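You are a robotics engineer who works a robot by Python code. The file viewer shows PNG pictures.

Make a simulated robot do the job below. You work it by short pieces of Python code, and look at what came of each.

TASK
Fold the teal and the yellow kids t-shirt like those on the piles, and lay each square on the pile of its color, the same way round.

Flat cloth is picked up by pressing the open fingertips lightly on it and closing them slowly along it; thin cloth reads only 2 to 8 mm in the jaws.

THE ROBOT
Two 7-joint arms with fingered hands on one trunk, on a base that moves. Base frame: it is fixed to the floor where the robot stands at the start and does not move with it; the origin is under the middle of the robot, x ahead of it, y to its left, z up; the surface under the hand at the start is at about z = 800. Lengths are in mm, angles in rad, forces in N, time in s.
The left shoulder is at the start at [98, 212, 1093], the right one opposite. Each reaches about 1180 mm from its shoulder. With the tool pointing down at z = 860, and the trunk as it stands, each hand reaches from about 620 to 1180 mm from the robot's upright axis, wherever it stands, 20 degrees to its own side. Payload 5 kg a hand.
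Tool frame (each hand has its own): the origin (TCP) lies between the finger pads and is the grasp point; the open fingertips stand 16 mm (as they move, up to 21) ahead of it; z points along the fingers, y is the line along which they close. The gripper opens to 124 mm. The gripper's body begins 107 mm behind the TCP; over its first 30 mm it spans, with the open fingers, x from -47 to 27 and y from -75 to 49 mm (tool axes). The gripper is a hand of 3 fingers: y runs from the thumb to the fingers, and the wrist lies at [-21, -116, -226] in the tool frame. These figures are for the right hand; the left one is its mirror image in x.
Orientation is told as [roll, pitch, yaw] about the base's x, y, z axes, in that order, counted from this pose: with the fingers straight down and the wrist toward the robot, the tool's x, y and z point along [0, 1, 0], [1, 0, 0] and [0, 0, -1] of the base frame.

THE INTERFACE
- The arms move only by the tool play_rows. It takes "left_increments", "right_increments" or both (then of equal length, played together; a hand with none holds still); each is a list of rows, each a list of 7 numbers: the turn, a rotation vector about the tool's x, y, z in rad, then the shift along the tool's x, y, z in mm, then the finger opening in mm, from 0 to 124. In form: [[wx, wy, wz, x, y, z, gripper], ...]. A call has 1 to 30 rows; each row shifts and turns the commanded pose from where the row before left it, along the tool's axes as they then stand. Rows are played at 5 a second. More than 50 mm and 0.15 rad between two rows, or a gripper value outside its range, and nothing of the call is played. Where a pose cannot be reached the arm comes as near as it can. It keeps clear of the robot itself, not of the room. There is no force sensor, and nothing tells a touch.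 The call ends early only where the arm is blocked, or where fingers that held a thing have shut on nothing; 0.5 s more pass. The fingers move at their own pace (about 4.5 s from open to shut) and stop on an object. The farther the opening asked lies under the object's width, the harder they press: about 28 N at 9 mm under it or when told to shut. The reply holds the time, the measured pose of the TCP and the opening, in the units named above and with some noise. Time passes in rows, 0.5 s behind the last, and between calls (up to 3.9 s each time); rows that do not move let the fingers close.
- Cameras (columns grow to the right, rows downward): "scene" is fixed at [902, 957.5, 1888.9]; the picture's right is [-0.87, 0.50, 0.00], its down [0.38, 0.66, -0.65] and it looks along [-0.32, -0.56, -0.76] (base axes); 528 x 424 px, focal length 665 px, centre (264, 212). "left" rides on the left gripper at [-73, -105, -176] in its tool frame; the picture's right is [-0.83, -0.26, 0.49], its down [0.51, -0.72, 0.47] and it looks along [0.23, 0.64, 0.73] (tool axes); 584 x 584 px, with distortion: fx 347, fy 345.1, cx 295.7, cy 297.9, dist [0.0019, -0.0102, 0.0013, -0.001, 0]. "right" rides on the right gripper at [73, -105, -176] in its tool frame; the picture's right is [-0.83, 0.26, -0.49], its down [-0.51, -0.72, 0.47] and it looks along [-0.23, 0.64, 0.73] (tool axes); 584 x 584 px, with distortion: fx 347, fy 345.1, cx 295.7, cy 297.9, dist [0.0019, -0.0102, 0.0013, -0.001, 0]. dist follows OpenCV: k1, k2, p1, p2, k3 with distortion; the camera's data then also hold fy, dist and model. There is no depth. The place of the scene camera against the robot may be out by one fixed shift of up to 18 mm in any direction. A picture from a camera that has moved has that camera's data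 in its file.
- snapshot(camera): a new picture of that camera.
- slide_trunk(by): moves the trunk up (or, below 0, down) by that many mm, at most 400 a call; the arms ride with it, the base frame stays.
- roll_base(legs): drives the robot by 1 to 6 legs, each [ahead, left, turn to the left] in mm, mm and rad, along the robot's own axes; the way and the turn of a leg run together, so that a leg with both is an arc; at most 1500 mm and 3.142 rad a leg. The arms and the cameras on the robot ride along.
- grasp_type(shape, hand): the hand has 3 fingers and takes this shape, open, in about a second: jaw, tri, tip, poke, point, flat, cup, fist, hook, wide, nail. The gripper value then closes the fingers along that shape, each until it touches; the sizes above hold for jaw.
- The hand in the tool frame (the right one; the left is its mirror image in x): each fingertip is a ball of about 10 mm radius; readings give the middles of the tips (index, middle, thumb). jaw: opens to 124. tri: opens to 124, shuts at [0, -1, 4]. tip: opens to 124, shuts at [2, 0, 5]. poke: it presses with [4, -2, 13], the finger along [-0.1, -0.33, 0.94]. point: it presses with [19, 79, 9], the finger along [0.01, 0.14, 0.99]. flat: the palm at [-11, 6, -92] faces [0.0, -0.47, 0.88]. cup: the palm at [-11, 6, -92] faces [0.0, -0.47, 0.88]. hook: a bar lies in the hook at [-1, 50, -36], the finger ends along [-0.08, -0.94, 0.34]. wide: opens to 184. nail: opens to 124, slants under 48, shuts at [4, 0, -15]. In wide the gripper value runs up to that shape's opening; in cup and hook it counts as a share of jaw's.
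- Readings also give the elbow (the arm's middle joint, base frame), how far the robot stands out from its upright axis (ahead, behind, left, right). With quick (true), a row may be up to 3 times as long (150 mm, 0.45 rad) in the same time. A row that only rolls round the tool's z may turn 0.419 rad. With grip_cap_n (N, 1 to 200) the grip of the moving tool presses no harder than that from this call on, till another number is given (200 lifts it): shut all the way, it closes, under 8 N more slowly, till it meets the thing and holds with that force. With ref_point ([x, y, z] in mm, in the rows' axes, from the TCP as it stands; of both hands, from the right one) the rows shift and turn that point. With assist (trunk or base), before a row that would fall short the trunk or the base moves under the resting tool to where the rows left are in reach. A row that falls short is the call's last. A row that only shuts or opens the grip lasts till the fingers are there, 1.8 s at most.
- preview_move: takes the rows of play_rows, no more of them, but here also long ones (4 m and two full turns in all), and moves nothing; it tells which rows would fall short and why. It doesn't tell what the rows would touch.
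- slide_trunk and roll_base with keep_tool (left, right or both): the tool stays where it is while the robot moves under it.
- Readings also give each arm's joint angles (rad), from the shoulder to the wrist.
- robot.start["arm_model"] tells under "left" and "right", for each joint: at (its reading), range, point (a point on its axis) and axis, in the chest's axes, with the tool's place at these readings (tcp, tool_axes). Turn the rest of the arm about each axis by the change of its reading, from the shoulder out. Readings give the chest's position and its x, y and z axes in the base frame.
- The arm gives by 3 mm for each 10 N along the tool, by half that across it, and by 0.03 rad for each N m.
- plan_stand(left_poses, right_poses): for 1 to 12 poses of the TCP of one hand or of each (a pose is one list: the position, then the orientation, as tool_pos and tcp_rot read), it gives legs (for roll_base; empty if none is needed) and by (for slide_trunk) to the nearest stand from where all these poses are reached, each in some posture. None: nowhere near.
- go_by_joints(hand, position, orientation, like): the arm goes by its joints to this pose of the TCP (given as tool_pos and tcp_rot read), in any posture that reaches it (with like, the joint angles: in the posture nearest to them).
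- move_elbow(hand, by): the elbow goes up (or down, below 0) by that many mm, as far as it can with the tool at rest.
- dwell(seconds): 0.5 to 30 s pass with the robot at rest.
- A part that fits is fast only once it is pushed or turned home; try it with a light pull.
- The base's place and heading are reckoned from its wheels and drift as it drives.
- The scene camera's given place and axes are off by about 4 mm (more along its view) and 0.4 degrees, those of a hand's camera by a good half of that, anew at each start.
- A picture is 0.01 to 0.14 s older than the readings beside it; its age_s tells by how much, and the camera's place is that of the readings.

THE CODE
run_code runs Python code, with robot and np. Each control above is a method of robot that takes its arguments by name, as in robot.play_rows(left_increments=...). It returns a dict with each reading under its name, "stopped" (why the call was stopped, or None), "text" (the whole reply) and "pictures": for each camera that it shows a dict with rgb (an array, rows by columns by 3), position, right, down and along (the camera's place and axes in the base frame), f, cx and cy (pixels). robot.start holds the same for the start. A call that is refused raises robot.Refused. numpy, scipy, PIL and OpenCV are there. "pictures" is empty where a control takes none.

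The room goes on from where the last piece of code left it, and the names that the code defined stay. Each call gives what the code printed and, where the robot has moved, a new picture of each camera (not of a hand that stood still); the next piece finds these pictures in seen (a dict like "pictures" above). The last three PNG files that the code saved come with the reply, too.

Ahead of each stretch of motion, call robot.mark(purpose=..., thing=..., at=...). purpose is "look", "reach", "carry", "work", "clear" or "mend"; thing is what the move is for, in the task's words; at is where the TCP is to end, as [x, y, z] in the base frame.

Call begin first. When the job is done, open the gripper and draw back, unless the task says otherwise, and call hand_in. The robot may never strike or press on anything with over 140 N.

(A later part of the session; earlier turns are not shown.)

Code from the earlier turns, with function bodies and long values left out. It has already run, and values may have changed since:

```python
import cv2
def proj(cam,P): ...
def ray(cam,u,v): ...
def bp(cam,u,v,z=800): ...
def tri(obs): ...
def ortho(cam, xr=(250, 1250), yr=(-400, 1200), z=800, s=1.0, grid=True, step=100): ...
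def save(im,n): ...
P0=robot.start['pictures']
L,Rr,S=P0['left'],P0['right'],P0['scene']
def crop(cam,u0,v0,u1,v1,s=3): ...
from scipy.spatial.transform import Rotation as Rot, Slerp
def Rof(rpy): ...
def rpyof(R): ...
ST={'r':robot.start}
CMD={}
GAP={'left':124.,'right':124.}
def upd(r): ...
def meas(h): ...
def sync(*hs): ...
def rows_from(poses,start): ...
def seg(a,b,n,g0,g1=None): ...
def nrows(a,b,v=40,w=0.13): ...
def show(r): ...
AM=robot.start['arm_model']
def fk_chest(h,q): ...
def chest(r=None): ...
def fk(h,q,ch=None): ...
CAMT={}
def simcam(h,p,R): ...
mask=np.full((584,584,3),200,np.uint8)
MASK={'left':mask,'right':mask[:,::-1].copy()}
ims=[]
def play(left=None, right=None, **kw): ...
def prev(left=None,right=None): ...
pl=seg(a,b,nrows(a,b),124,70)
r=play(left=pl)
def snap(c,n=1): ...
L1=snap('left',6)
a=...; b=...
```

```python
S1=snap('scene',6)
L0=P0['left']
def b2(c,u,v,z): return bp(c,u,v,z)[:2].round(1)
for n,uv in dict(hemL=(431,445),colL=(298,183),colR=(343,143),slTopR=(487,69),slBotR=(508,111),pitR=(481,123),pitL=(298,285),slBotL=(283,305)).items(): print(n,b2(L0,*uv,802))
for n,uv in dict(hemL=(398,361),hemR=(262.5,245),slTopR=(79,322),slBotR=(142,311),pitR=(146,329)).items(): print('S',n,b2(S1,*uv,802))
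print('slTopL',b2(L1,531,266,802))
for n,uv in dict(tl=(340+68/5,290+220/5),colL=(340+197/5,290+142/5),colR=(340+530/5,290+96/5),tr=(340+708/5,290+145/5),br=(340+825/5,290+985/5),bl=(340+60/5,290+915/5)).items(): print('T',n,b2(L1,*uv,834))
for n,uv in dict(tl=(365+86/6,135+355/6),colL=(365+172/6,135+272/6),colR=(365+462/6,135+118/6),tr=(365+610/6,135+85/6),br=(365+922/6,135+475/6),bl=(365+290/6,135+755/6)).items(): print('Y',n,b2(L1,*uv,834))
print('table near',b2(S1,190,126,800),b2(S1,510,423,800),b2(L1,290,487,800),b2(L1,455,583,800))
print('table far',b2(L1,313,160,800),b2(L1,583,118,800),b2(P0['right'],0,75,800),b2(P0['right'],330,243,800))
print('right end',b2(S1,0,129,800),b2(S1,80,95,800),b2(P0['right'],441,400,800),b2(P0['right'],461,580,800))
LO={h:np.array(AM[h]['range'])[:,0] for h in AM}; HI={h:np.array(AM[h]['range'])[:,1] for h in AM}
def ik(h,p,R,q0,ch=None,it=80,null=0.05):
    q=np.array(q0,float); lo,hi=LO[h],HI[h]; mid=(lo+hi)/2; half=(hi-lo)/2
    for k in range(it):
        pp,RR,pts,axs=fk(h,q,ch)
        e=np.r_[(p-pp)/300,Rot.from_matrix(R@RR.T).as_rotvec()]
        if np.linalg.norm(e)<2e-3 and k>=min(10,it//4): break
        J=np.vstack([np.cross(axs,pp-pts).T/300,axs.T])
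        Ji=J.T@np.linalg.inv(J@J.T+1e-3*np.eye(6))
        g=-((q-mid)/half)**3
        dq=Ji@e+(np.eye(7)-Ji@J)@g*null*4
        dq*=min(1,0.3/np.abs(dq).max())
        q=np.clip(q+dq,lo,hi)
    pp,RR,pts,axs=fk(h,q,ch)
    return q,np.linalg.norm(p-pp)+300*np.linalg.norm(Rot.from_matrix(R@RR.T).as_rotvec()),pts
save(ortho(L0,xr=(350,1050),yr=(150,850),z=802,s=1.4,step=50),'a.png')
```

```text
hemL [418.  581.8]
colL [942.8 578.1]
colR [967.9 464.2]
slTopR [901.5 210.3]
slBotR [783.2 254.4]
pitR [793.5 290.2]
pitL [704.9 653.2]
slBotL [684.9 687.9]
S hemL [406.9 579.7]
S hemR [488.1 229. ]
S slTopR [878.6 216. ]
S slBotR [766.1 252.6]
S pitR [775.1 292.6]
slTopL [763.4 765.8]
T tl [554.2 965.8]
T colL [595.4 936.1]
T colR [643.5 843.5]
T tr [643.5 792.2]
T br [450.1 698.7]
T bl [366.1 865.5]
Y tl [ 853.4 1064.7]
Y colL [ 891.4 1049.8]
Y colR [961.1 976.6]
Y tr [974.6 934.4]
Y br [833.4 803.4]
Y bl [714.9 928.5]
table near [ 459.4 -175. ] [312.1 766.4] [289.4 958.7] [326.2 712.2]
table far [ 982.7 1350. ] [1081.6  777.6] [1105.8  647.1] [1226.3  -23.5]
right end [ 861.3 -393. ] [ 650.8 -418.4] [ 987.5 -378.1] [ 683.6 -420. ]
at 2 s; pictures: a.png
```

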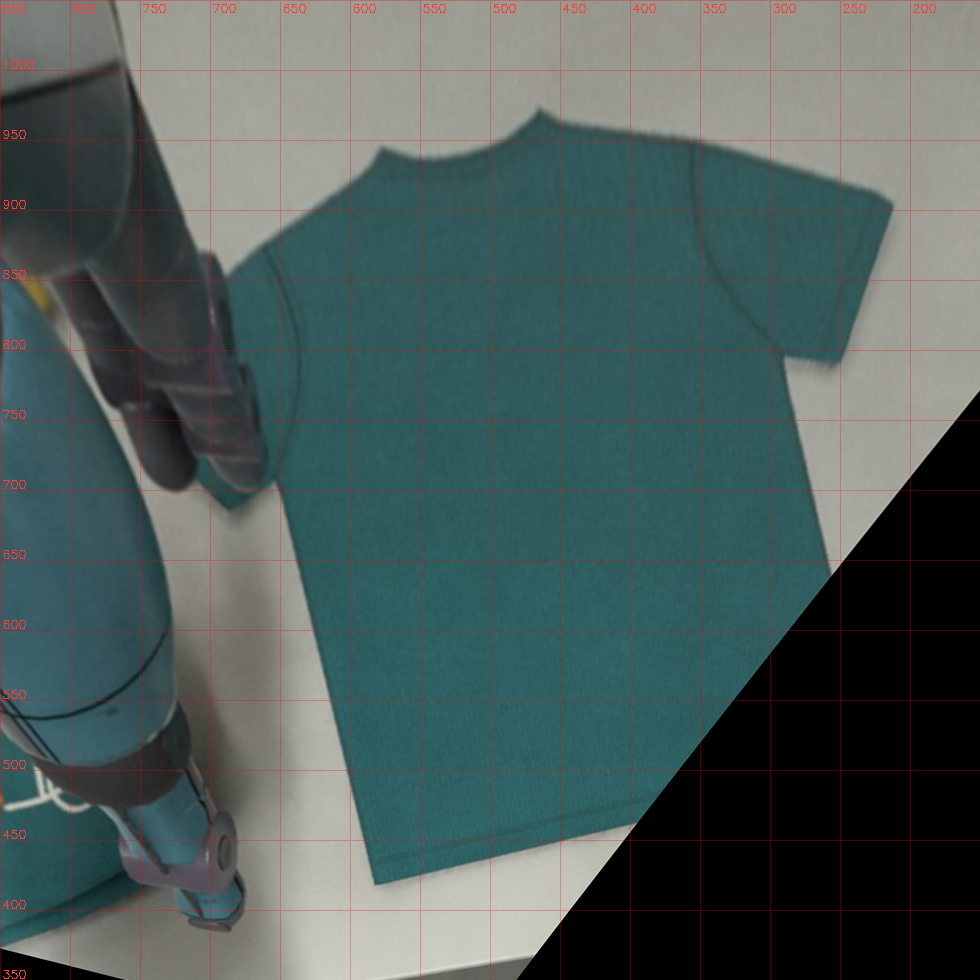

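```python
class Fr:
    def __init__(s,o,a): s.o=np.array(o,float); s.a=a; s.u=np.array([np.cos(a),np.sin(a)]); s.v=np.array([-np.sin(a),np.cos(a)])
    def w(s,a,t,z=800): return np.r_[s.o+a*s.u+t*s.v,z]
    def l(s,p): d=np.asarray(p)[:2]-s.o; return np.array([d@s.u,d@s.v])
    def R(s,yaw=0,pitch=0,roll=0): return Rof([roll,pitch,yaw+s.a])
TF=Fr((459.5,405.5),np.radians(13.1))
def orthoF(cam,F,sr,tr,z=802,s=1.5,step=50,grid=True):
    xs=np.arange(sr[1],sr[0],-1/s); ys=np.arange(tr[1],tr[0],-1/s)
    X,Y=np.meshgrid(xs,ys,indexing='ij')
    W=F.o+X[...,None]*F.u+Y[...,None]*F.v
    uv=proj(cam,np.concatenate([W,np.full_like(X,z)[...,None]],-1)).astype(np.float32)
    im=cv2.remap(np.ascontiguousarray(cam['rgb']),uv[...,0],uv[...,1],cv2.INTER_CUBIC)
    if grid:
        ov=im.copy()
        for x in range(int(np.ceil(sr[0]/step)*step),int(sr[1])+1,step):
            r=int(round((sr[1]-x)*s)); cv2.line(ov,(0,r),(im.shape[1],r),(255,0,0),1)
        for y in range(int(np.ceil(tr[0]/step)*step),int(tr[1])+1,step):
            c=int(round((tr[1]-y)*s)); cv2.line(ov,(c,0),(c,im.shape[0]),(255,0,0),1)
        im=cv2.addWeighted(ov,0.25,im,0.75,0)
        for x in range(int(np.ceil(sr[0]/step)*step),int(sr[1])+1,step):
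            r=int(round((sr[1]-x)*s)); cv2.putText(im,str(x),(2,r-2),0,0.4,(255,60,60),1)
        for y in range(int(np.ceil(tr[0]/step)*step),int(tr[1])+1,step):
            c=int(round((tr[1]-y)*s)); cv2.putText(im,str(y),(c+2,12),0,0.4,(255,60,60),1)
    return im
def chest_at(base,dz=0,pitch=0.6257,fwd=80):
    Rz=Rot.from_euler('z',base[2]).as_matrix()
    return np.array([base[0],base[1],1104+dz])+Rz@[fwd,0,0], Rz@Rot.from_euler('y',pitch).as_matrix()
Q0={h:np.array(robot.start[h+'_joint angles']) for h in('left','right')}
np.set_printoptions(suppress=True,linewidth=170)
for dz,pitch,fwd in[(0,.63,80),(200,.2,30),(200,.63,80)]:
  for sb in(-480,-560):
    b=TF.w(sb,0); ch=chest_at((b[0],b[1],TF.a),dz,pitch,fwd); print('dz',dz,pitch,'sb',sb)
    for h,s,t,yaw in[('left',25,-150,-1.57),('left',25,-40,-1.57),('right',340,-230,1.57),('right',340,40,1.57),('left',25,70,0),('left',480,70,0)]:
        q,e,pts=ik(h,TF.w(s,t,815),TF.R(yaw),Q0['left'],ch,it=200) if h=='left' else ik(h,TF.w(s,t,815),TF.R(yaw),Q0['left']*[1,1,-1,1,-1,1,-1],ch,it=200)
        print('  ',h,s,t,round(e),q.round(2),'elbow',TF.l(pts[3]).round(),round(pts[3][2]))
```

```text
dz 0 0.63 sb -480
   left 25 -150 106 [-0.69  2.57  1.19  2.17  1.49 -0.58  0.19] elbow [ 26. 444.] 1182
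   left 25 -40 1 [-0.46  2.55  0.9   2.27  1.73 -0.39 -0.1 ] elbow [ -8. 454.] 1265
   right 340 -230 0 [ 1.66  0.68 -0.74  1.37  1.62 -1.59 -1.04] elbow [ -38. -492.] 915
   right 340 40 1 [ 1.6   0.21 -0.61  1.37  1.22 -1.65 -0.79] elbow [  23. -290.] 850
   left 25 70 69 [-0.53  2.47  0.99  2.51  0.84 -1.38  2.05] elbow [-16. 486.] 1231
   left 480 70 140 [-0.74  2.57  1.13  1.39  1.2  -0.9   1.16] elbow [ 30. 445.] 1161
dz 0 0.63 sb -560
   left 25 -150 113 [-0.74  2.57  1.22  1.98  1.72 -0.62 -0.12] elbow [-51. 444.] 1166
   left 25 -40 0 [-0.59  2.52  1.04  2.08  1.93 -0.54 -0.39] elbow [-75. 465.] 1215
   right 340 -230 1 [ 1.79  0.53 -0.77  1.03  1.57 -1.63 -1.2 ] elbow [ -63. -431.] 945
   right 340 40 0 [ 1.75  0.13 -0.64  1.02  1.24 -1.59 -0.97] elbow [ -23. -253.] 909
   left 25 70 0 [-0.43  2.51  0.88  2.42  0.88 -1.18  1.97] elbow [-101.  470.] 1270
   left 480 70 264 [-0.81  2.57  1.18  1.12  1.3  -0.87  0.97] elbow [-46. 444.] 1134
dz 200 0.2 sb -480
   left 25 -150 0 [ 0.75  0.31 -0.94  1.9   0.95 -1.35 -0.47] elbow [-172.  330.] 914
   left 25 -40 0 [ 0.64  0.47 -0.78  2.    1.05 -1.39 -0.59] elbow [-221.  406.] 915
   right 340 -230 0 [ 1.21  0.57 -1.01  0.99  1.69 -1.33 -1.37] elbow [ -67. -446.] 1092
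   right 340 40 0 [ 1.15  0.21 -0.88  0.99  1.35 -1.29 -1.09] elbow [ -31. -283.] 1045
   left 25 70 0 [ 0.3   0.45 -0.65  2.3  -0.02 -1.61  0.77] elbow [-357.  399.] 864
   left 480 70 0 [ 1.13  0.21 -0.82  0.99  0.4  -1.08  0.58] elbow [-35. 284.] 1039
dz 200 0.2 sb -560
   left 25 -150 0 [ 0.87  0.29 -0.96  1.7   1.06 -1.29 -0.56] elbow [-204.  319.] 947
   left 25 -40 0 [ 0.78  0.45 -0.83  1.8   1.14 -1.34 -0.67] elbow [-246.  395.] 944
   right 340 -230 1 [ 1.39  0.28 -0.97  0.34  1.65 -1.41 -1.68] elbow [ -69. -317.] 1144
   right 340 40 1 [ 1.37 -0.03 -0.82  0.34  1.39 -1.28 -1.44] elbow [ -61. -171.] 1136
   left 25 70 0 [ 0.49  0.48 -0.7   2.13  0.1  -1.56  0.82] elbow [-359.  410.] 890
   left 480 70 1 [ 1.37 -0.02 -0.8   0.32  0.51 -0.79  0.35] elbow [-60. 176.] 1139
dz 200 0.63 sb -480
   left 25 -150 0 [ 1.22  0.38 -1.07  2.01  0.94 -1.28 -0.33] elbow [-116.  361.] 924
   left 25 -40 0 [ 1.12  0.58 -0.92  2.11  1.05 -1.29 -0.46] elbow [-169.  448.] 934
   right 340 -230 0 [ 1.51  0.65 -0.88  1.21  1.61 -1.35 -1.27] elbow [ -61. -478.] 1057
   right 340 40 1 [ 1.46  0.24 -0.76  1.21  1.22 -1.37 -0.99] elbow [ -18. -300.] 994
   left 25 70 0 [ 0.79  0.58 -0.81  2.39 -0.01 -1.65  0.96] elbow [-295.  453.] 887
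   left 480 70 221 [-0.99  2.57  1.08  1.27  0.95 -0.75  1.33] elbow [ 33. 446.] 1253
dz 200 0.63 sb -560
   left 25 -150 1 [ 1.31  0.35 -1.04  1.83  1.05 -1.26 -0.44] elbow [-160.  346.] 946
   left 25 -40 0 [ 1.24  0.54 -0.93  1.93  1.16 -1.27 -0.56] elbow [-204.  431.] 954
   right 340 -230 0 [ 1.66  0.47 -0.88  0.82  1.58 -1.41 -1.44] elbow [ -76. -402.] 1084
   right 340 40 1 [ 1.62  0.11 -0.75  0.82  1.26 -1.35 -1.19] elbow [ -50. -241.] 1051
   left 25 70 0 [ 0.97  0.6  -0.85  2.24  0.13 -1.59  0.99] elbow [-304.  458.] 913
   left 480 70 350 [-1.04  2.57  1.12  1.02  1.11 -0.7   1.12] elbow [-48. 445.] 1237
at 2 s; pictures: none, as the robot has not moved
```

```python
def leg_to(x,y,th):
    b=ST['r']['robot x, y, heading']; d=np.array([x-b[0],y-b[1]]); c,s=np.cos(b[2]),np.sin(b[2])
    d=np.array([c*d[0]+s*d[1],-s*d[0]+c*d[1]]); t=th-b[2]
    if abs(t)>1e-4:
        V=np.array([[np.sin(t),-(1-np.cos(t))],[1-np.cos(t),np.sin(t)]])/t; d=np.linalg.solve(V,d)
    return [float(d[0]),float(d[1]),float(t)]
robot.mark(purpose='reach',thing='teal t-shirt',at=[440,800,1170])
r=upd(robot.slide_trunk(by=200,keep_tool='both')); show(r); print(r['chest axes'],r['trunk travel left (down, up)'])
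if not r['stopped']:
    b=TF.w(-500,0)
    r=upd(robot.roll_base(legs=[leg_to(b[0],b[1],TF.a)],keep_tool='both')); show(r); print(b,r['text'])
sync()
```

```text
t 5.5 stopped None base [1.2, 3.0, 0.004] chest [39.6, 0.0, 1298.1]
left [440.5, 800.4, 1168.6] [0.005, 0.004, 0.904] gap 69.9 q [0.01, 1.133, 1.042, 1.887, 0.834, -1.766, 0.609] el [10.0, 658.0, 1122.0]
right [687.2, 94.4, 1118.6] [-0.002, -0.005, 0.002] gap 123.6 q [2.129, 0.4, -1.646, 1.918, 1.061, -1.484, 1.555] el [505.9, -365.2, 1365.0]
[[0.9252, -0.0001, -0.3795], [0.0001, 1.0, -0.0001], [0.3795, 0.0, 0.9252]] [-482.0, 82.0]
t 12.1 stopped None base [-30.5, 293.6, 0.226] chest [11.1, 302.4, 1298.9]
left [439.4, 805.5, 1169.9] [0.0, 0.0, 0.907] gap 69.9 q [-0.077, 1.902, 0.604, 2.307, 1.218, -1.48, 1.639] el [-17.0, 970.9, 1434.9]
right [688.2, 100.7, 1119.7] [0.002, -0.005, 0.002] gap 123.6 q [2.149, 1.283, -1.66, 2.161, 1.079, -1.333, 1.162] el [341.2, -298.9, 1320.0]
[-27.48798364 292.17434628 800.        ] clock: 12.1
left_tool_pos: [439.4, 805.5, 1169.9]
left_tcp_rot: [0.0, 0.0, 0.907]
left_finger_gap: 69.9
left_shape: jaw
left_fingertips: [[-7.8, 45.0, 5.3], [15.1, 44.6, 5.4], [-0.3, -45.8, 3.9]]
left_joint angles: [-0.077, 1.902, 0.604, 2.307, 1.218, -1.48, 1.639]
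left_elbow: [-17.0, 970.9, 1434.9]
right_tool_pos: [688.2, 100.7, 1119.7]
right_tcp_rot: [0.002, -0.005, 0.002]
right_finger_gap: 123.6
right_shape: jaw
right_fingertips: [[9.0, 71.4, 4.4], [-15.6, 71.4, 5.2], [0.0, -71.8, 2.2]]
right_joint angles: [2.149, 1.283, -1.66, 2.161, 1.079, -1.333, 1.162]
right_elbow: [341.2, -298.9, 1320.0]
trunk travel left (down, up): [-481.0, 83.0]
robot x, y, heading: [-30.5, 293.6, 0.226]
stands out: [740.0, 260.0, 750.0, 740.0]
chest position: [11.1, 302.4, 1298.9]
chest axes: [[0.9019, 0.2089, -0.378], [-0.2256, 0.9742, 0.0001], [0.3683, 0.0852, 0.9258]]
at 12 s; pictures: scene, right, left
```

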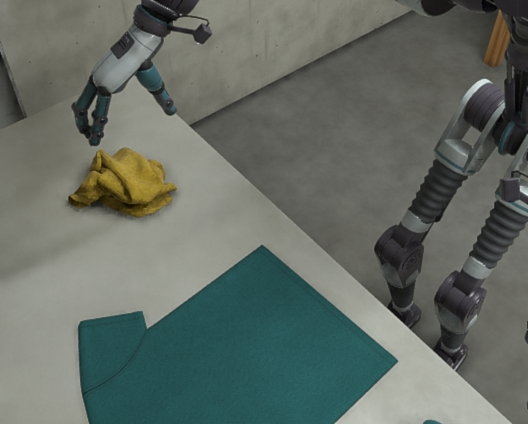

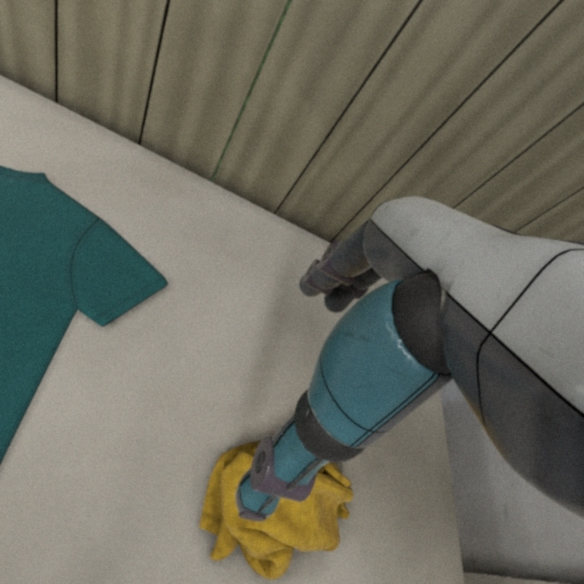

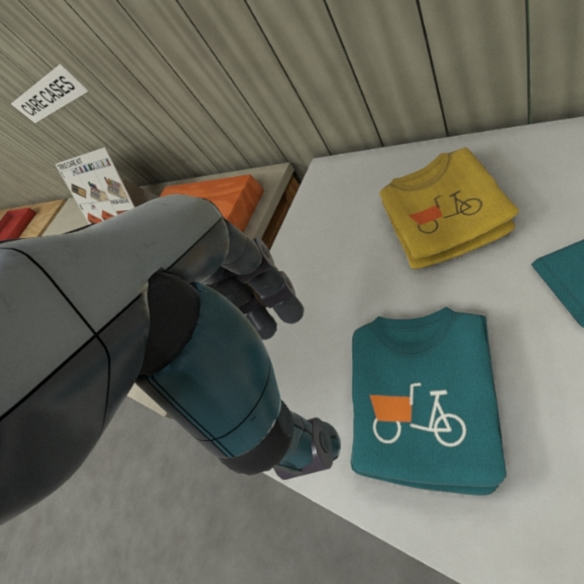

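```python
def ease(t): return t*t*(3-2*t)
def path(start,wps,g0,g1=None,v=42,w=0.135,n=None,smooth=True):
    """smooth path through waypoints [(p,R)...] with even pace"""
    from scipy.interpolate import PchipInterpolator, CubicSpline
    g1=g0 if g1 is None else g1
    W=[start]+list(wps)
    c=np.r_[0,np.cumsum([max(np.linalg.norm(b[0]-a[0])/v,np.linalg.norm(Rot.from_matrix(a[1].T@b[1]).as_rotvec())/w,1e-3) for a,b in zip(W[:-1],W[1:])])]
    Pp=np.array([a[0] for a in W])
    f=PchipInterpolator(c,Pp) if (smooth and len(W)>2) else (lambda x: np.array([np.interp(x,c,Pp[:,i]) for i in range(3)]).T)
    sl=Slerp(c,Rot.from_matrix([a[1] for a in W]))
    N=n or int(np.ceil(c[-1]))
    while True:
        ts=np.clip(np.arange(1,N+1)/N*c[-1],0,c[-1])
        out=[(np.array(p),R,g0+(g1-g0)*t/c[-1]) for p,R,t in zip(f(ts),sl(ts).as_matrix(),ts)]
        rr=np.array(rows_from(out,start))
        if np.linalg.norm(rr[:,3:6],axis=1).max()<49.5 and np.linalg.norm(rr[:,:3],axis=1).max()<0.149: return out
        N+=1
def both(lw,rw,gl=None,gr=None,**k):
    gl=GAP['left'] if gl is None else gl; gr=GAP['right'] if gr is None else gr
    a=path(CMD['left'],lw,GAP['left'],gl,**k); b=path(CMD['right'],rw,GAP['right'],gr,**k)
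    k['n']=max(len(a),len(b))
    return path(CMD['left'],lw,GAP['left'],gl,**k),path(CMD['right'],rw,GAP['right'],gr,**k)
H=np.pi/2
pl,pr=both([(TF.w(24,-152,900),TF.R(-H))],[(TF.w(374,-238,900),TF.R(H))],36,46)
print(len(pl),prev(pl,pr))
```

```text
17 left hand would fall short: row 16, 17 (row 16: joint 1, 2 at its end (1 is at the shoulder); short by 32.0 mm and 0.122 rad; another posture of the arm reaches the last pose; with assist the robot looks for a place from which the rows are in reach)
left fingertips at the last pose, as now bent (base frame): [[520.0, 217.0, 894.0], [542.0, 223.0, 894.0], [507.0, 308.0, 895.0]]
right fingertips at the last pose, as now bent (base frame): [[852.0, 325.0, 896.0], [876.0, 332.0, 895.0], [894.0, 188.0, 898.0]]
at 12 s; pictures: scene
```

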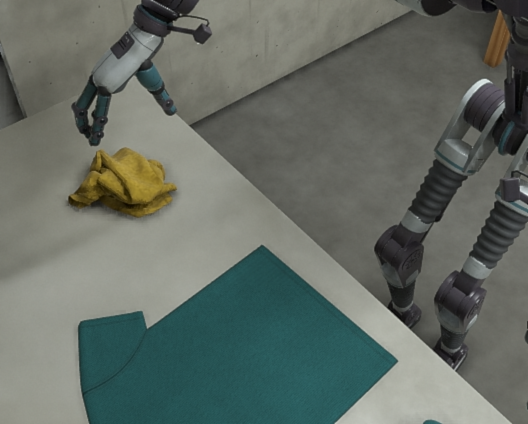

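```python
def qnow(h): return np.array(ST['r'][h+'_joint angles'])
tp,tR=TF.w(24,-152,920),TF.R(-H)
for seed in([1.2,0.6,-1.2,2.0,0.9,-1.1,-0.2],[1.6,1.0,-1.5,2.0,0.9,-1.0,0.2]):
    q,e,pts=ik('left',tp,tR,seed,null=0.0,it=60); print(q.round(2),e,pts[3].round())
    for t in np.linspace(0,1,7):
        p,R,pts,_=fk('left',qnow('left')*(1-t)+q*t); print('   ',p.round(),rpyof(R).round(2),'el',pts[3].round())
```

```text
[ 1.32  0.42 -1.18  1.98  1.19 -1.23 -0.21] 1.5275491281340004e-13 [ 305.  756. 1033.]
    [ 439.  806. 1170.] [-0.   -0.    0.91] el [ -17.  971. 1434.]
    [ 398.  856. 1099.] [-0.01  0.16  0.82] el [ -82.  987. 1333.]
    [ 394.  831. 1009.] [-0.11  0.3   0.57] el [ -90.  981. 1214.]
    [430. 737. 935.] [-0.26  0.32  0.17] el [ -39.  954. 1104.]
    [482. 592. 901.] [-0.34  0.21 -0.3 ] el [  60.  907. 1029.]
    [518. 423. 904.] [-0.25  0.05 -0.8 ] el [ 183.  840. 1005.]
    [517. 263. 920.] [ 0.    0.   -1.34] el [ 305.  756. 1033.]
[ 1.62  0.48 -1.52  1.98  1.31 -0.95 -0.1 ] 4.336295029812521e-13 [ 345.  791. 1147.]
    [ 439.  806. 1170.] [-0.   -0.    0.91] el [ -17.  971. 1434.]
    [ 404.  848. 1099.] [-0.06  0.17  0.81] el [ -83.  986. 1338.]
    [ 412.  809. 1015.] [-0.2   0.28  0.54] el [ -84.  983. 1224.]
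    [459. 699. 955.] [-0.37  0.26  0.13] el [ -18.  963. 1125.]
    [509. 544. 933.] [-0.41  0.11 -0.33] el [  96.  924. 1073.]
    [529. 383. 932.] [-0.27 -0.03 -0.83] el [ 227.  867. 1081.]
    [517. 263. 920.] [ 0.    0.   -1.34] el [ 345.  791. 1147.]
at 12 s; pictures: none, as the robot has not moved
```

```python
def gbj(h,p,R,like=None):
    a=dict(hand=h,position=[float(x) for x in p],orientation=[float(x) for x in rpyof(R)])
    if like is not None: a['like']=[float(x) for x in like]
    r=upd(robot.go_by_joints(**a)); 
    if r['stopped']: print(r['text']); sync(h)
    else: CMD[h]=(np.array(p,float),R)
    return r
robot.mark(purpose='reach',thing='teal t-shirt',at=tp.tolist())
r=gbj('left',tp,tR,q); show(r)
pr=path(CMD['right'],[(TF.w(374,-238,920),TF.R(H))],124,46)
pl=seg(CMD['left'],CMD['left'],len(pr),70,36)
t=prev(pl,pr); print(t)
if t.startswith('every'):
    robot.mark(purpose='reach',thing='teal t-shirt',at=pr[-1][0].tolist())
    r=play(pl,pr); show(r); print(r['left_fingertips'],r['right_fingertips'])
```

```text
t 18.2 stopped None base [-30.5, 293.7, 0.226] chest [11.0, 302.6, 1298.2]
left [517.5, 263.0, 920.1] [0.002, 0.003, -1.339] gap 69.9 q [1.609, 0.476, -1.503, 1.981, 1.304, -0.967, -0.096] el [344.1, 789.8, 1142.1]
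right [687.9, 101.0, 1120.1] [0.002, -0.005, 0.002] gap 123.6 q [2.15, 1.283, -1.658, 2.161, 1.079, -1.333, 1.162] el [341.2, -298.9, 1320.0]
every row is in reach
left fingertips at the last pose, as now bent (base frame): [[520.0, 217.0, 915.0], [542.0, 222.0, 915.0], [507.0, 308.0, 916.0]]
right fingertips at the last pose, as now bent (base frame): [[852.0, 325.0, 916.0], [877.0, 332.0, 915.0], [894.0, 188.0, 918.0]]
t 21.9 stopped None base [-30.6, 293.7, 0.226] chest [10.7, 302.6, 1299.0]
left [517.2, 263.1, 919.6] [0.0, 0.004, -1.337] gap 36.6 q [1.606, 0.476, -1.503, 1.979, 1.304, -0.967, -0.096] el [342.9, 790.1, 1142.0]
right [877.3, 258.3, 920.2] [0.0, 0.0, 1.799] gap 45.1 q [1.765, 0.592, -1.522, 0.89, 2.128, -1.276, -1.421] el [529.0, -39.2, 1213.0]
[[-7.9, 28.7, 4.0], [14.6, 27.3, 5.1], [0.3, -29.3, 3.0]] [[7.0, 32.6, 4.9], [-15.9, 33.1, 4.7], [0.4, -34.1, 4.0]]
at 22 s; pictures: scene, right, left
```

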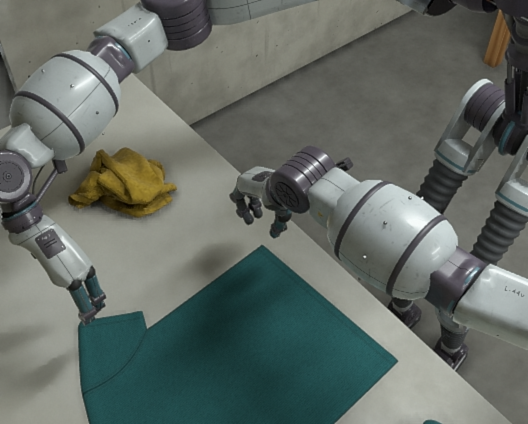

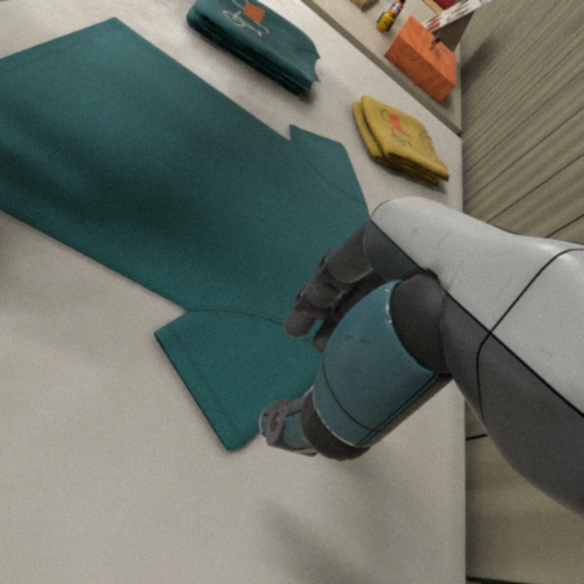

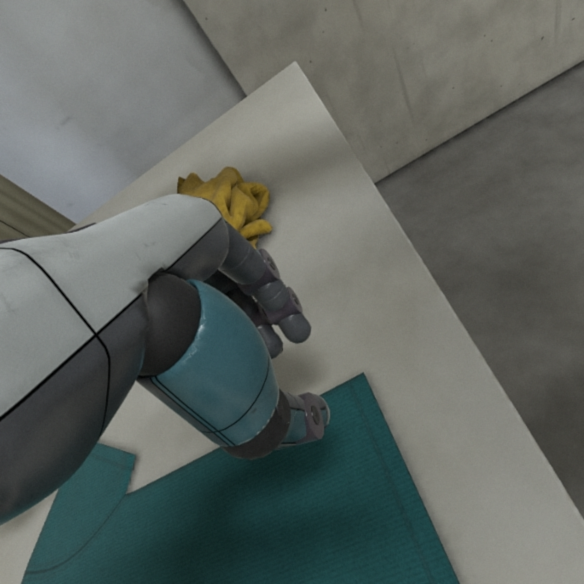

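```python
R2=snap('right',6); L2=snap('left',4)
for n,uv in dict(hemR=(364,373),pitR=(127,493),slBotR=(137,456)).items(): print('L',n,TF.l(bp(L2,*uv,802)).round(1))
for n,uv in dict(slTopR=(229,451),slBotR=(154,333),pitR=(187,311),hemL=(114,17),slBotL=(290,124)).items(): print('R',n,TF.l(bp(R2,*uv,802)).round(1))
save(crop(R2,175,0,335,105,7),'a.png'); save(crop(R2,340,85,465,195,8),'b.png'); save(crop(L2,165,155,285,255,8),'c.png')
```

```text
L hemR [   6.8 -183.7]
L pitR [ 305.9 -185.1]
L slBotR [ 292.  -220.4]
R slTopR [ 385.  -266.6]
R slBotR [ 284.1 -205.7]
R pitR [ 297.8 -171. ]
R hemL [ -3.  189.2]
R slBotL [277.8 243. ]
at 22 s; pictures: a.png, b.png, c.png
```

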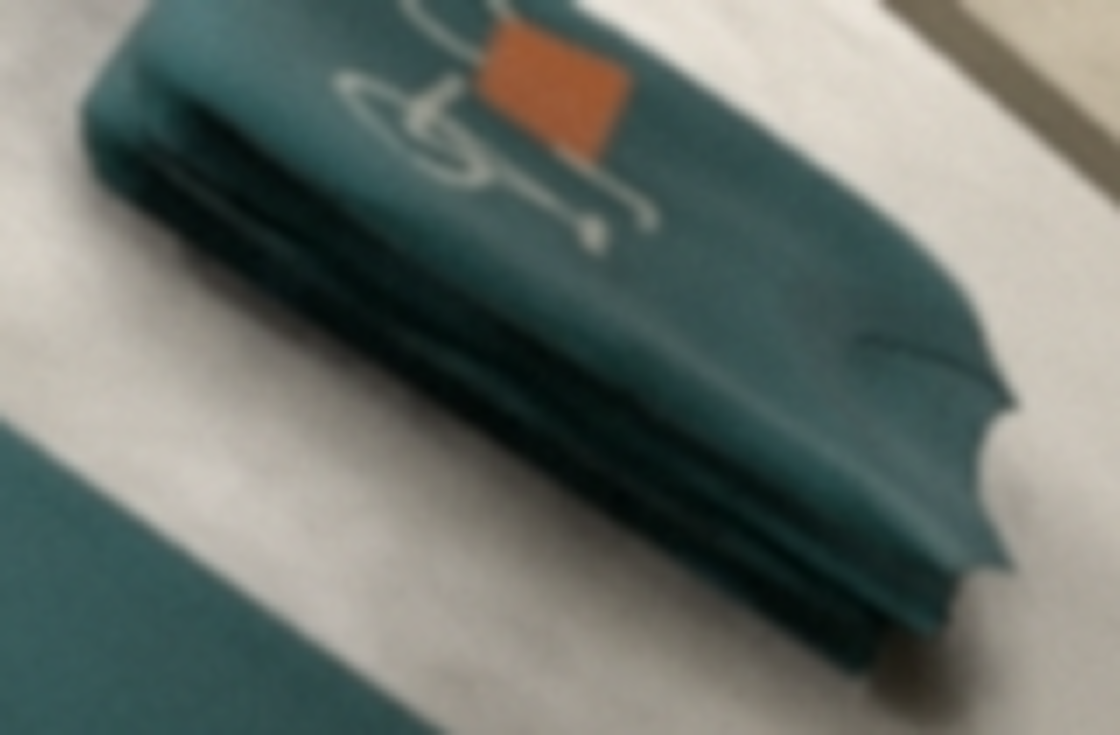

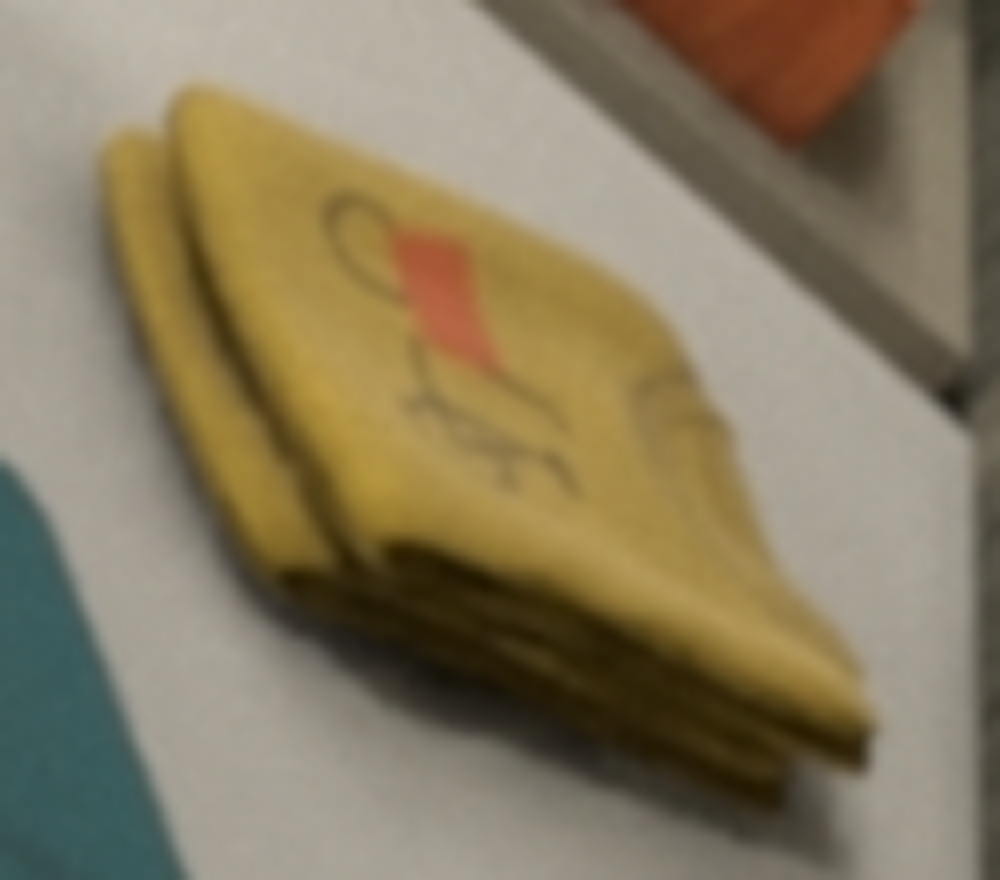

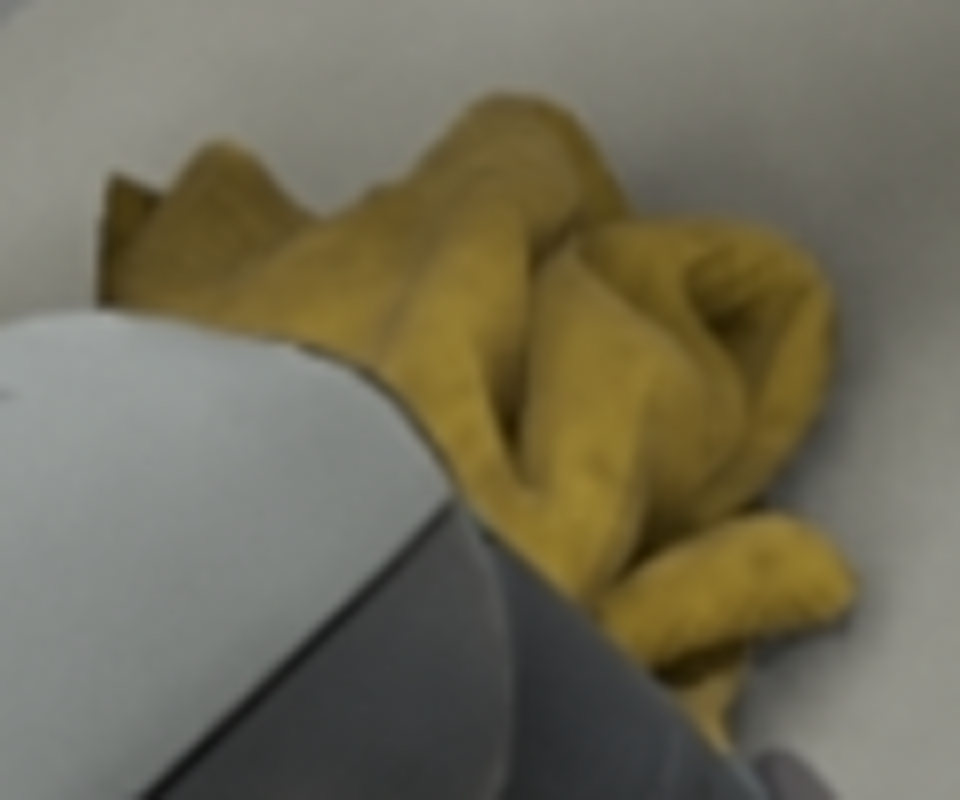

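```python
def dz(h): return ST['r'][h+'_tool_pos'][2]-CMD[h][0][2]
def touch(hs,step=2.5,thr=1.3,zmin=808,base=None,verbose=True):
    base=base or {h:0 for h in hs}; act=list(hs)
    while act:
        a={h:[(CMD[h][0]-[0,0,step],CMD[h][1],GAP[h])] for h in act}
        r=play(**a)
        if verbose: print([(h,round(CMD[h][0][2],1),round(dz(h),1),r[h+'_finger_gap'],r[h+'_tcp_rot'][:2]) for h in hs])
        if r['stopped']: break
        act=[h for h in act if dz(h)-base[h]<thr and CMD[h][0][2]-step>=zmin]
    return r
robot.mark(purpose='reach',thing='teal t-shirt',at=TF.w(376,-224,818).tolist())
pl,pr=both([(TF.w(30,-150,829),TF.R(-H))],[(TF.w(376,-224,829),TF.R(H))],v=25)
r=play(pl,pr); show(r); print(dz('left'),dz('right'))
r=touch(['left','right'],zmin=812)
print(r['left_fingertips'],r['right_fingertips'])
```

```text
t 23.1 stopped None base [-30.5, 293.7, 0.226] chest [11.0, 302.5, 1299.4]
left [523.7, 266.2, 828.9] [0.002, -0.002, -1.346] gap 36.6 q [1.496, 0.468, -1.555, 1.881, 1.234, -0.876, -0.195] el [326.1, 781.0, 1095.0]
right [876.9, 272.8, 829.0] [0.0, -0.002, 1.799] gap 45.1 q [1.662, 0.508, -1.513, 0.754, 2.126, -1.223, -1.522] el [528.1, -1.1, 1166.8]
-0.10000000000002274 0.0
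[('left', np.float64(826.5), np.float64(-0.1), 36.6, [0.002, 0.0]), ('right', np.float64(826.5), np.float64(0.1), 45.1, [0.0, 0.0])]
[('left', np.float64(824.0), np.float64(0.5), 36.6, [0.002, 0.0]), ('right', np.float64(824.0), np.float64(-0.1), 45.1, [0.0, 0.0])]
[('left', np.float64(821.5), np.float64(2.0), 36.6, [0.004, -0.002]), ('right', np.float64(821.5), np.float64(0.8), 45.1, [0.0, 0.0])]
[('left', np.float64(821.5), np.float64(2.0), 36.6, [0.004, -0.002]), ('right', np.float64(819.0), np.float64(1.9), 45.1, [0.0, -0.002])]
[[-8.9, 26.7, 5.4], [15.4, 27.3, 4.1], [0.7, -29.3, 3.4]] [[7.0, 32.6, 4.9], [-15.6, 33.0, 3.6], [0.4, -34.1, 4.0]]
at 26 s; pictures: scene, right, left
```

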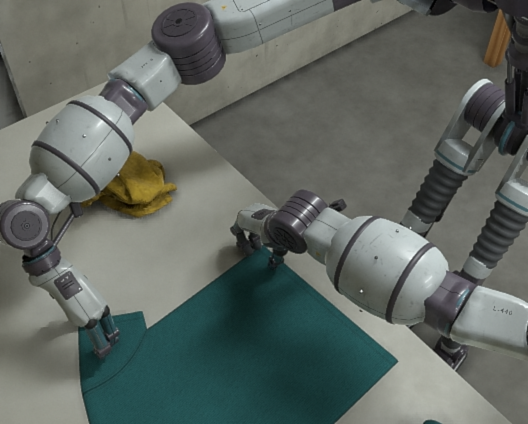

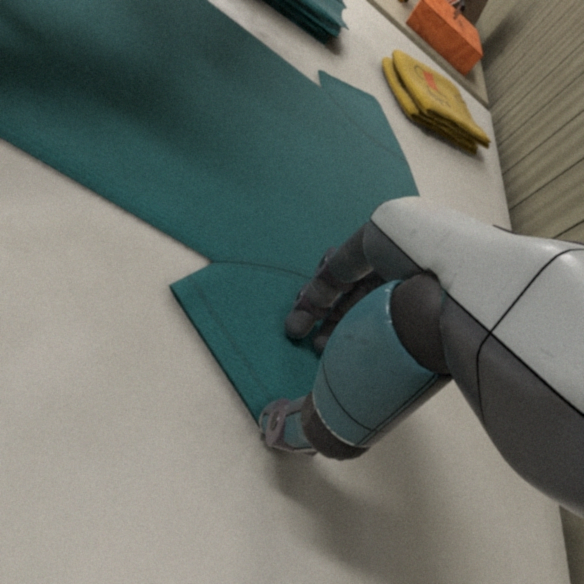

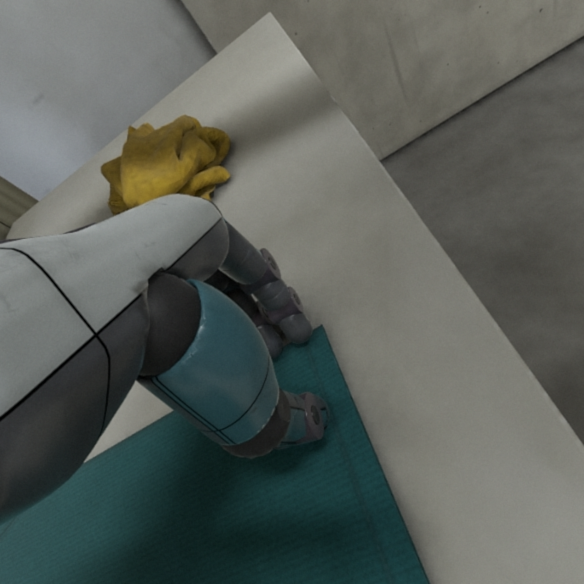

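```python
robot.mark(purpose='work',thing='teal t-shirt',at=TF.w(376,-203,818).tolist())
pl=seg(CMD['left'],(TF.w(30,-134,820.5),TF.R(-H)),10,36,0); pr=seg(CMD['right'],(TF.w(376,-203,818),TF.R(H)),10,46,0)
pl+= [pl[-1]]*2; pr+=[pr[-1]]*2
r=play(pl,pr); show(r); print(dz('left'),dz('right'),r['left_fingertips'],r['right_fingertips'])
```

```text
t 28.7 stopped None base [-30.5, 293.7, 0.226] chest [10.1, 302.6, 1298.8]
left [519.0, 281.6, 822.9] [0.0, -0.005, -1.344] gap 5.5 q [1.496, 0.501, -1.566, 1.892, 1.248, -0.857, -0.216] el [317.0, 794.0, 1096.1]
right [870.9, 293.0, 819.9] [0.0, -0.002, 1.799] gap 5.5 q [1.648, 0.485, -1.501, 0.756, 2.107, -1.204, -1.504] el [529.0, 9.1, 1159.0]
2.3999999999999773 1.8999999999999773 [[-10.2, 12.0, 5.0], [15.3, 9.2, 1.5], [-0.8, -4.8, -1.0]] [[10.7, 12.0, 5.3], [-15.1, 7.0, 2.3], [1.4, -4.6, 0.1]]
at 29 s; pictures: scene, right, left
```

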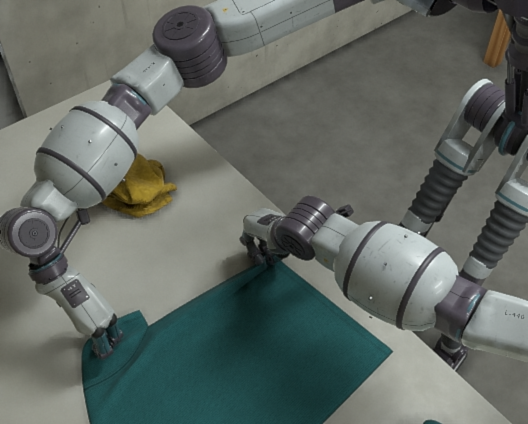

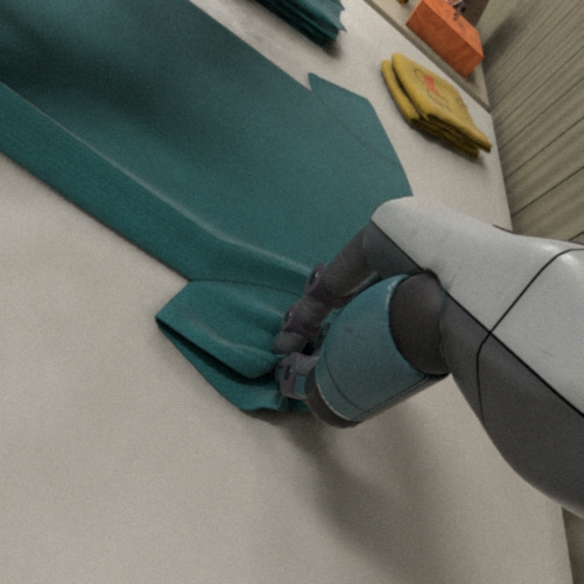

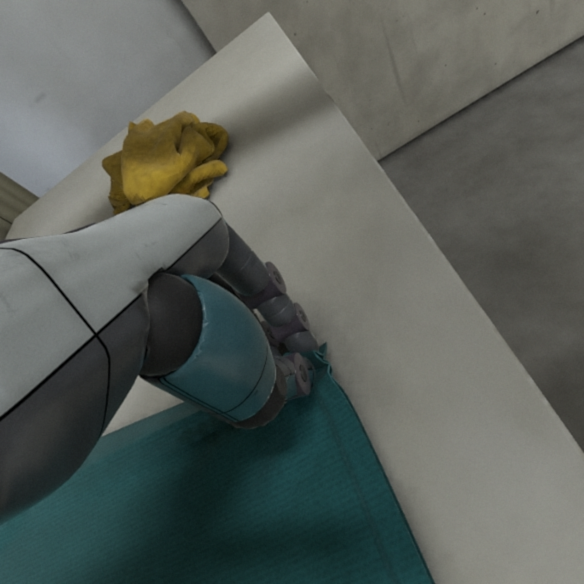

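```python
SOFF=np.array([14.,3.,0])
def scene(n=4):
    c=snap('scene',n); c['position']=c['position']+SOFF; return c
S2=scene(); R3=snap('right',4); L3=snap('left',4)
S1c=dict(S1); S1c['position']=S1['position']+SOFF
save(np.hstack([orthoF(S1c,TF,(-50,520),(-320,250),z=804,s=1.2),orthoF(S2,TF,(-50,520),(-320,250),z=804,s=1.2)]),'a.png')
save(np.hstack([crop(R3,140,250,380,450,3),crop(L3,240,290,400,440,4)]),'b.png')
for n,uv in dict(hemL=(398,361)).items(): print(n,TF.l(bp(S1c,*uv,804)))
print(TF.l(bp(S2,392,351,804)), TF.l(bp(R3,310,73,806)), TF.l(bp(R3,319,70,806)))
```

```text
hemL [  3.58101398 181.84610056]
[ -4.04558929 161.38905745] [270.2981861  223.07335798] [277.34813405 253.23794249]
at 29 s; pictures: a.png, b.png
```

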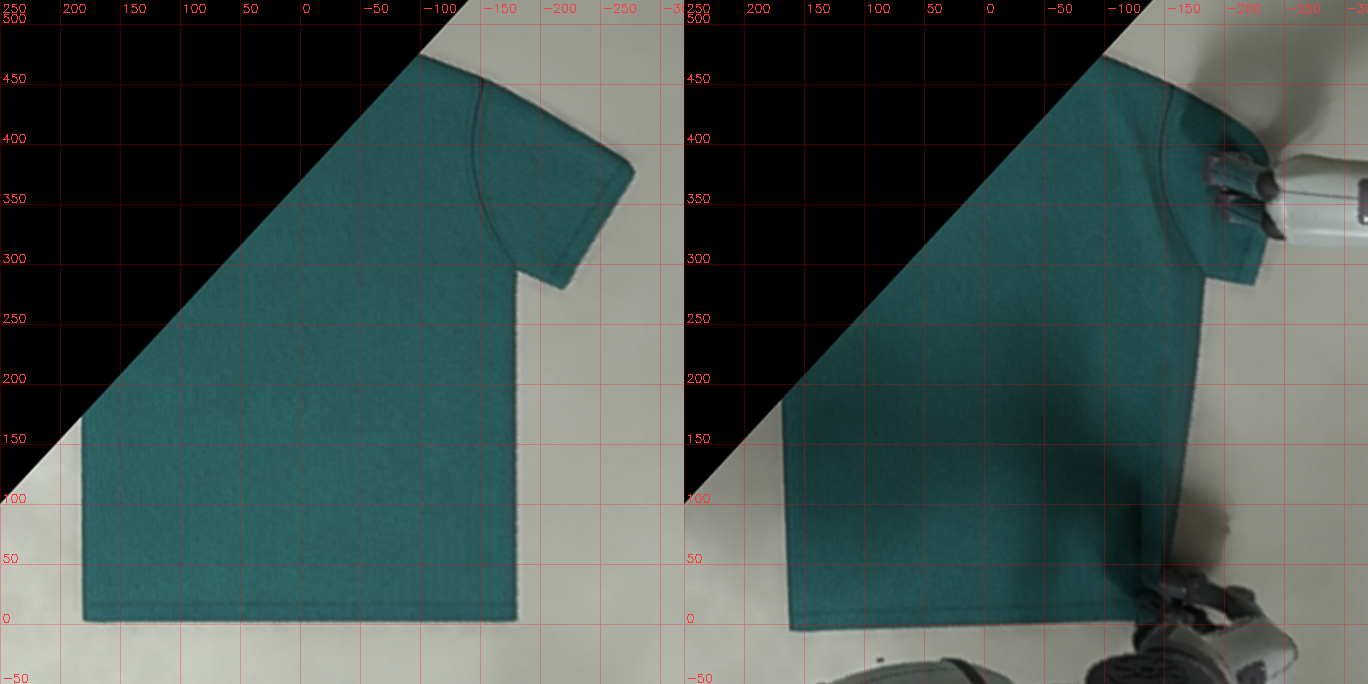

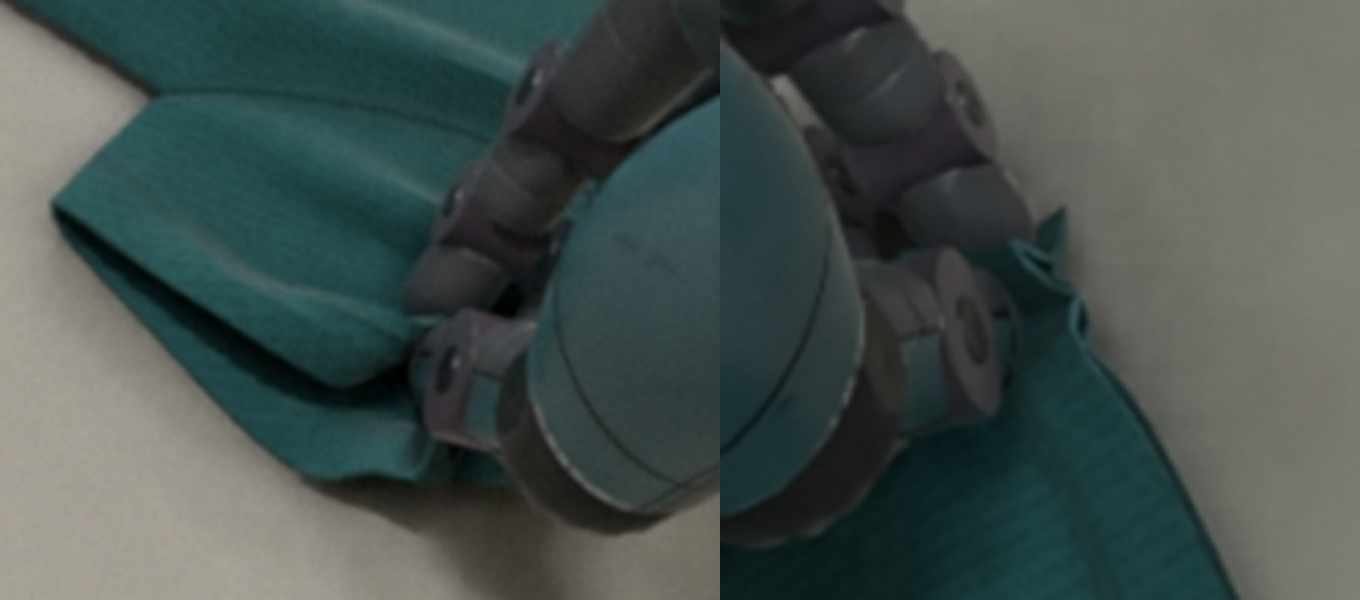

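```python
def lean(F,R,phi):  # hand body leans toward +t for phi>0
    return Rot.from_rotvec(-phi*np.r_[F.u,0]).as_matrix()@R
def leanS(F,R,phi): # hand body leans toward +s for phi>0
    return Rot.from_rotvec(phi*np.r_[F.v,0]).as_matrix()@R
def arc(a,b,hgt,n,g):
    sl=Slerp([0,1],Rot.from_matrix([a[1],b[1]])); out=[]
    for k in range(1,n+1):
        th=np.pi*k/n; f=(1-np.cos(th))/2; f=0.6*f+0.4*k/n
        p=a[0]+(b[0]-a[0])*f+np.array([0,0,hgt*np.sin(th)])
        out.append((p,sl(f).as_matrix(),g))
    return out
bl=(TF.w(28,-92,832),lean(TF,TF.R(-H),0.55)); br=(TF.w(370,-14,836),lean(TF,TF.R(H),0.55))
pl=arc(CMD['left'],bl,16,14,0); pr=arc(CMD['right'],br,72,14,0)
t=prev(pl,pr); print(t)
if t.startswith('every'):
    robot.mark(purpose='work',thing='teal t-shirt',at=br[0].tolist())
    r=play(pl,pr); show(r); print(dz('left'),dz('right'))
    S2=scene(); save(orthoF(S2,TF,(-50,520),(-320,250),z=806,s=1.4),'a.png')
```

```text
every row is in reach
left fingertips at the last pose, as now bent (base frame): [[502.0, 307.0, 835.0], [525.0, 318.0, 834.0], [506.0, 324.0, 830.0]]
right fingertips at the last pose, as now bent (base frame): [[812.0, 481.0, 825.0], [836.0, 484.0, 831.0], [822.0, 471.0, 839.0]]
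t 32.5 stopped None base [-30.5, 293.7, 0.226] chest [10.6, 302.5, 1299.2]
left [507.8, 322.7, 832.2] [0.002, -0.554, -1.34] gap 4.1 q [1.155, 0.728, -1.3, 1.892, 1.89, -0.524, -1.07] el [178.9, 859.2, 1025.1]
right [822.7, 475.7, 836.3] [-0.003, 0.548, 1.798] gap 1.9 q [1.812, 0.098, -1.831, 0.744, 1.756, -1.218, -0.948] el [540.0, 195.1, 1213.0]
0.20000000000004547 0.2999999999999545
at 33 s; pictures: scene, right, left, a.png
```

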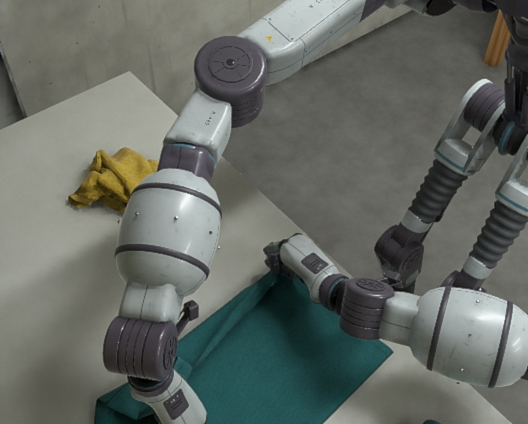

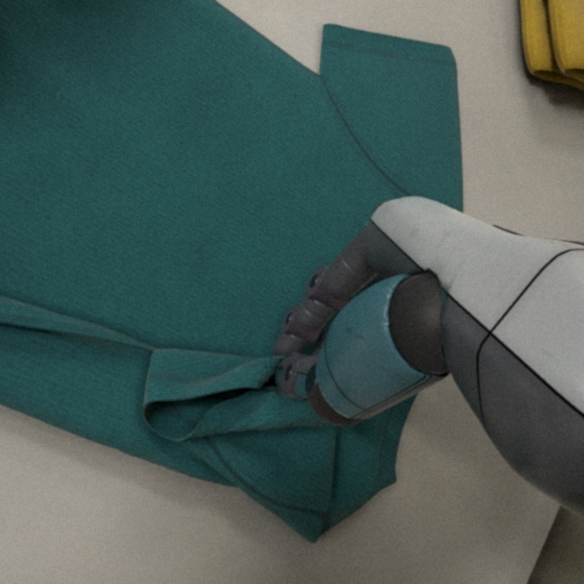

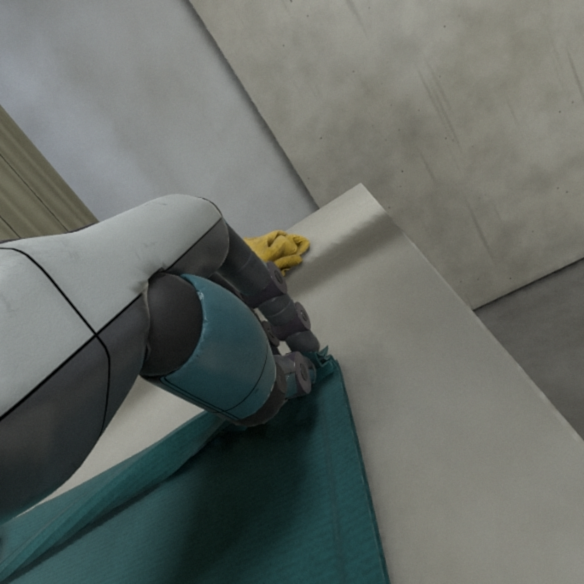

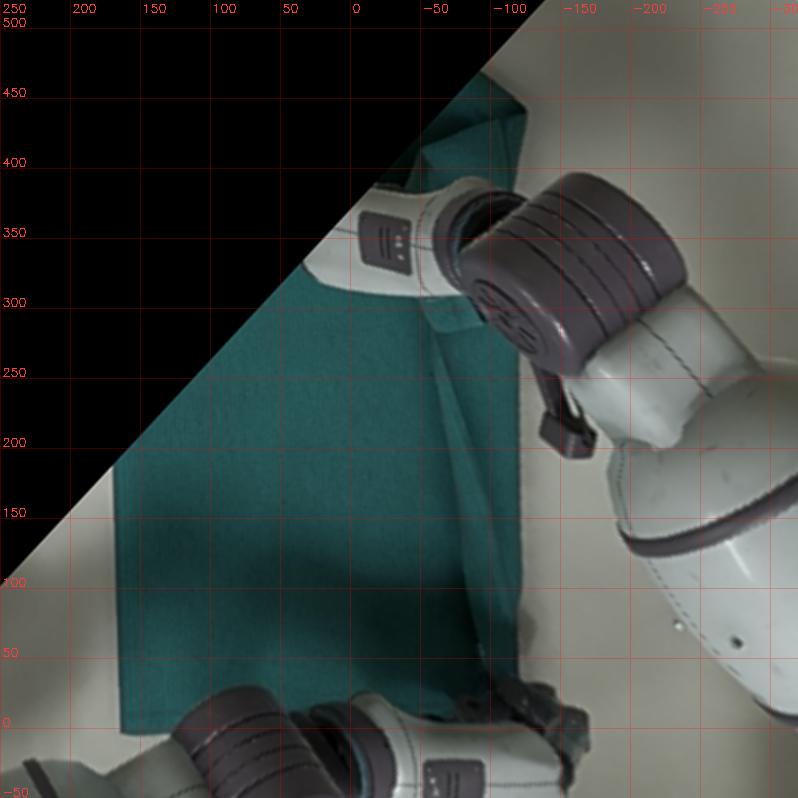

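```python
R4=snap('right',4); L4=snap('left',4)
save(orthoF(R4,TF,(100,560),(-220,320),z=810,s=1.8),'a.png')
save(crop(R4,0,270,440,560,2.5),'b.png')
save(crop(L4,0,300,420,584,2.5),'c.png')
```

```text
at 33 s; pictures: a.png, b.png, c.png
```

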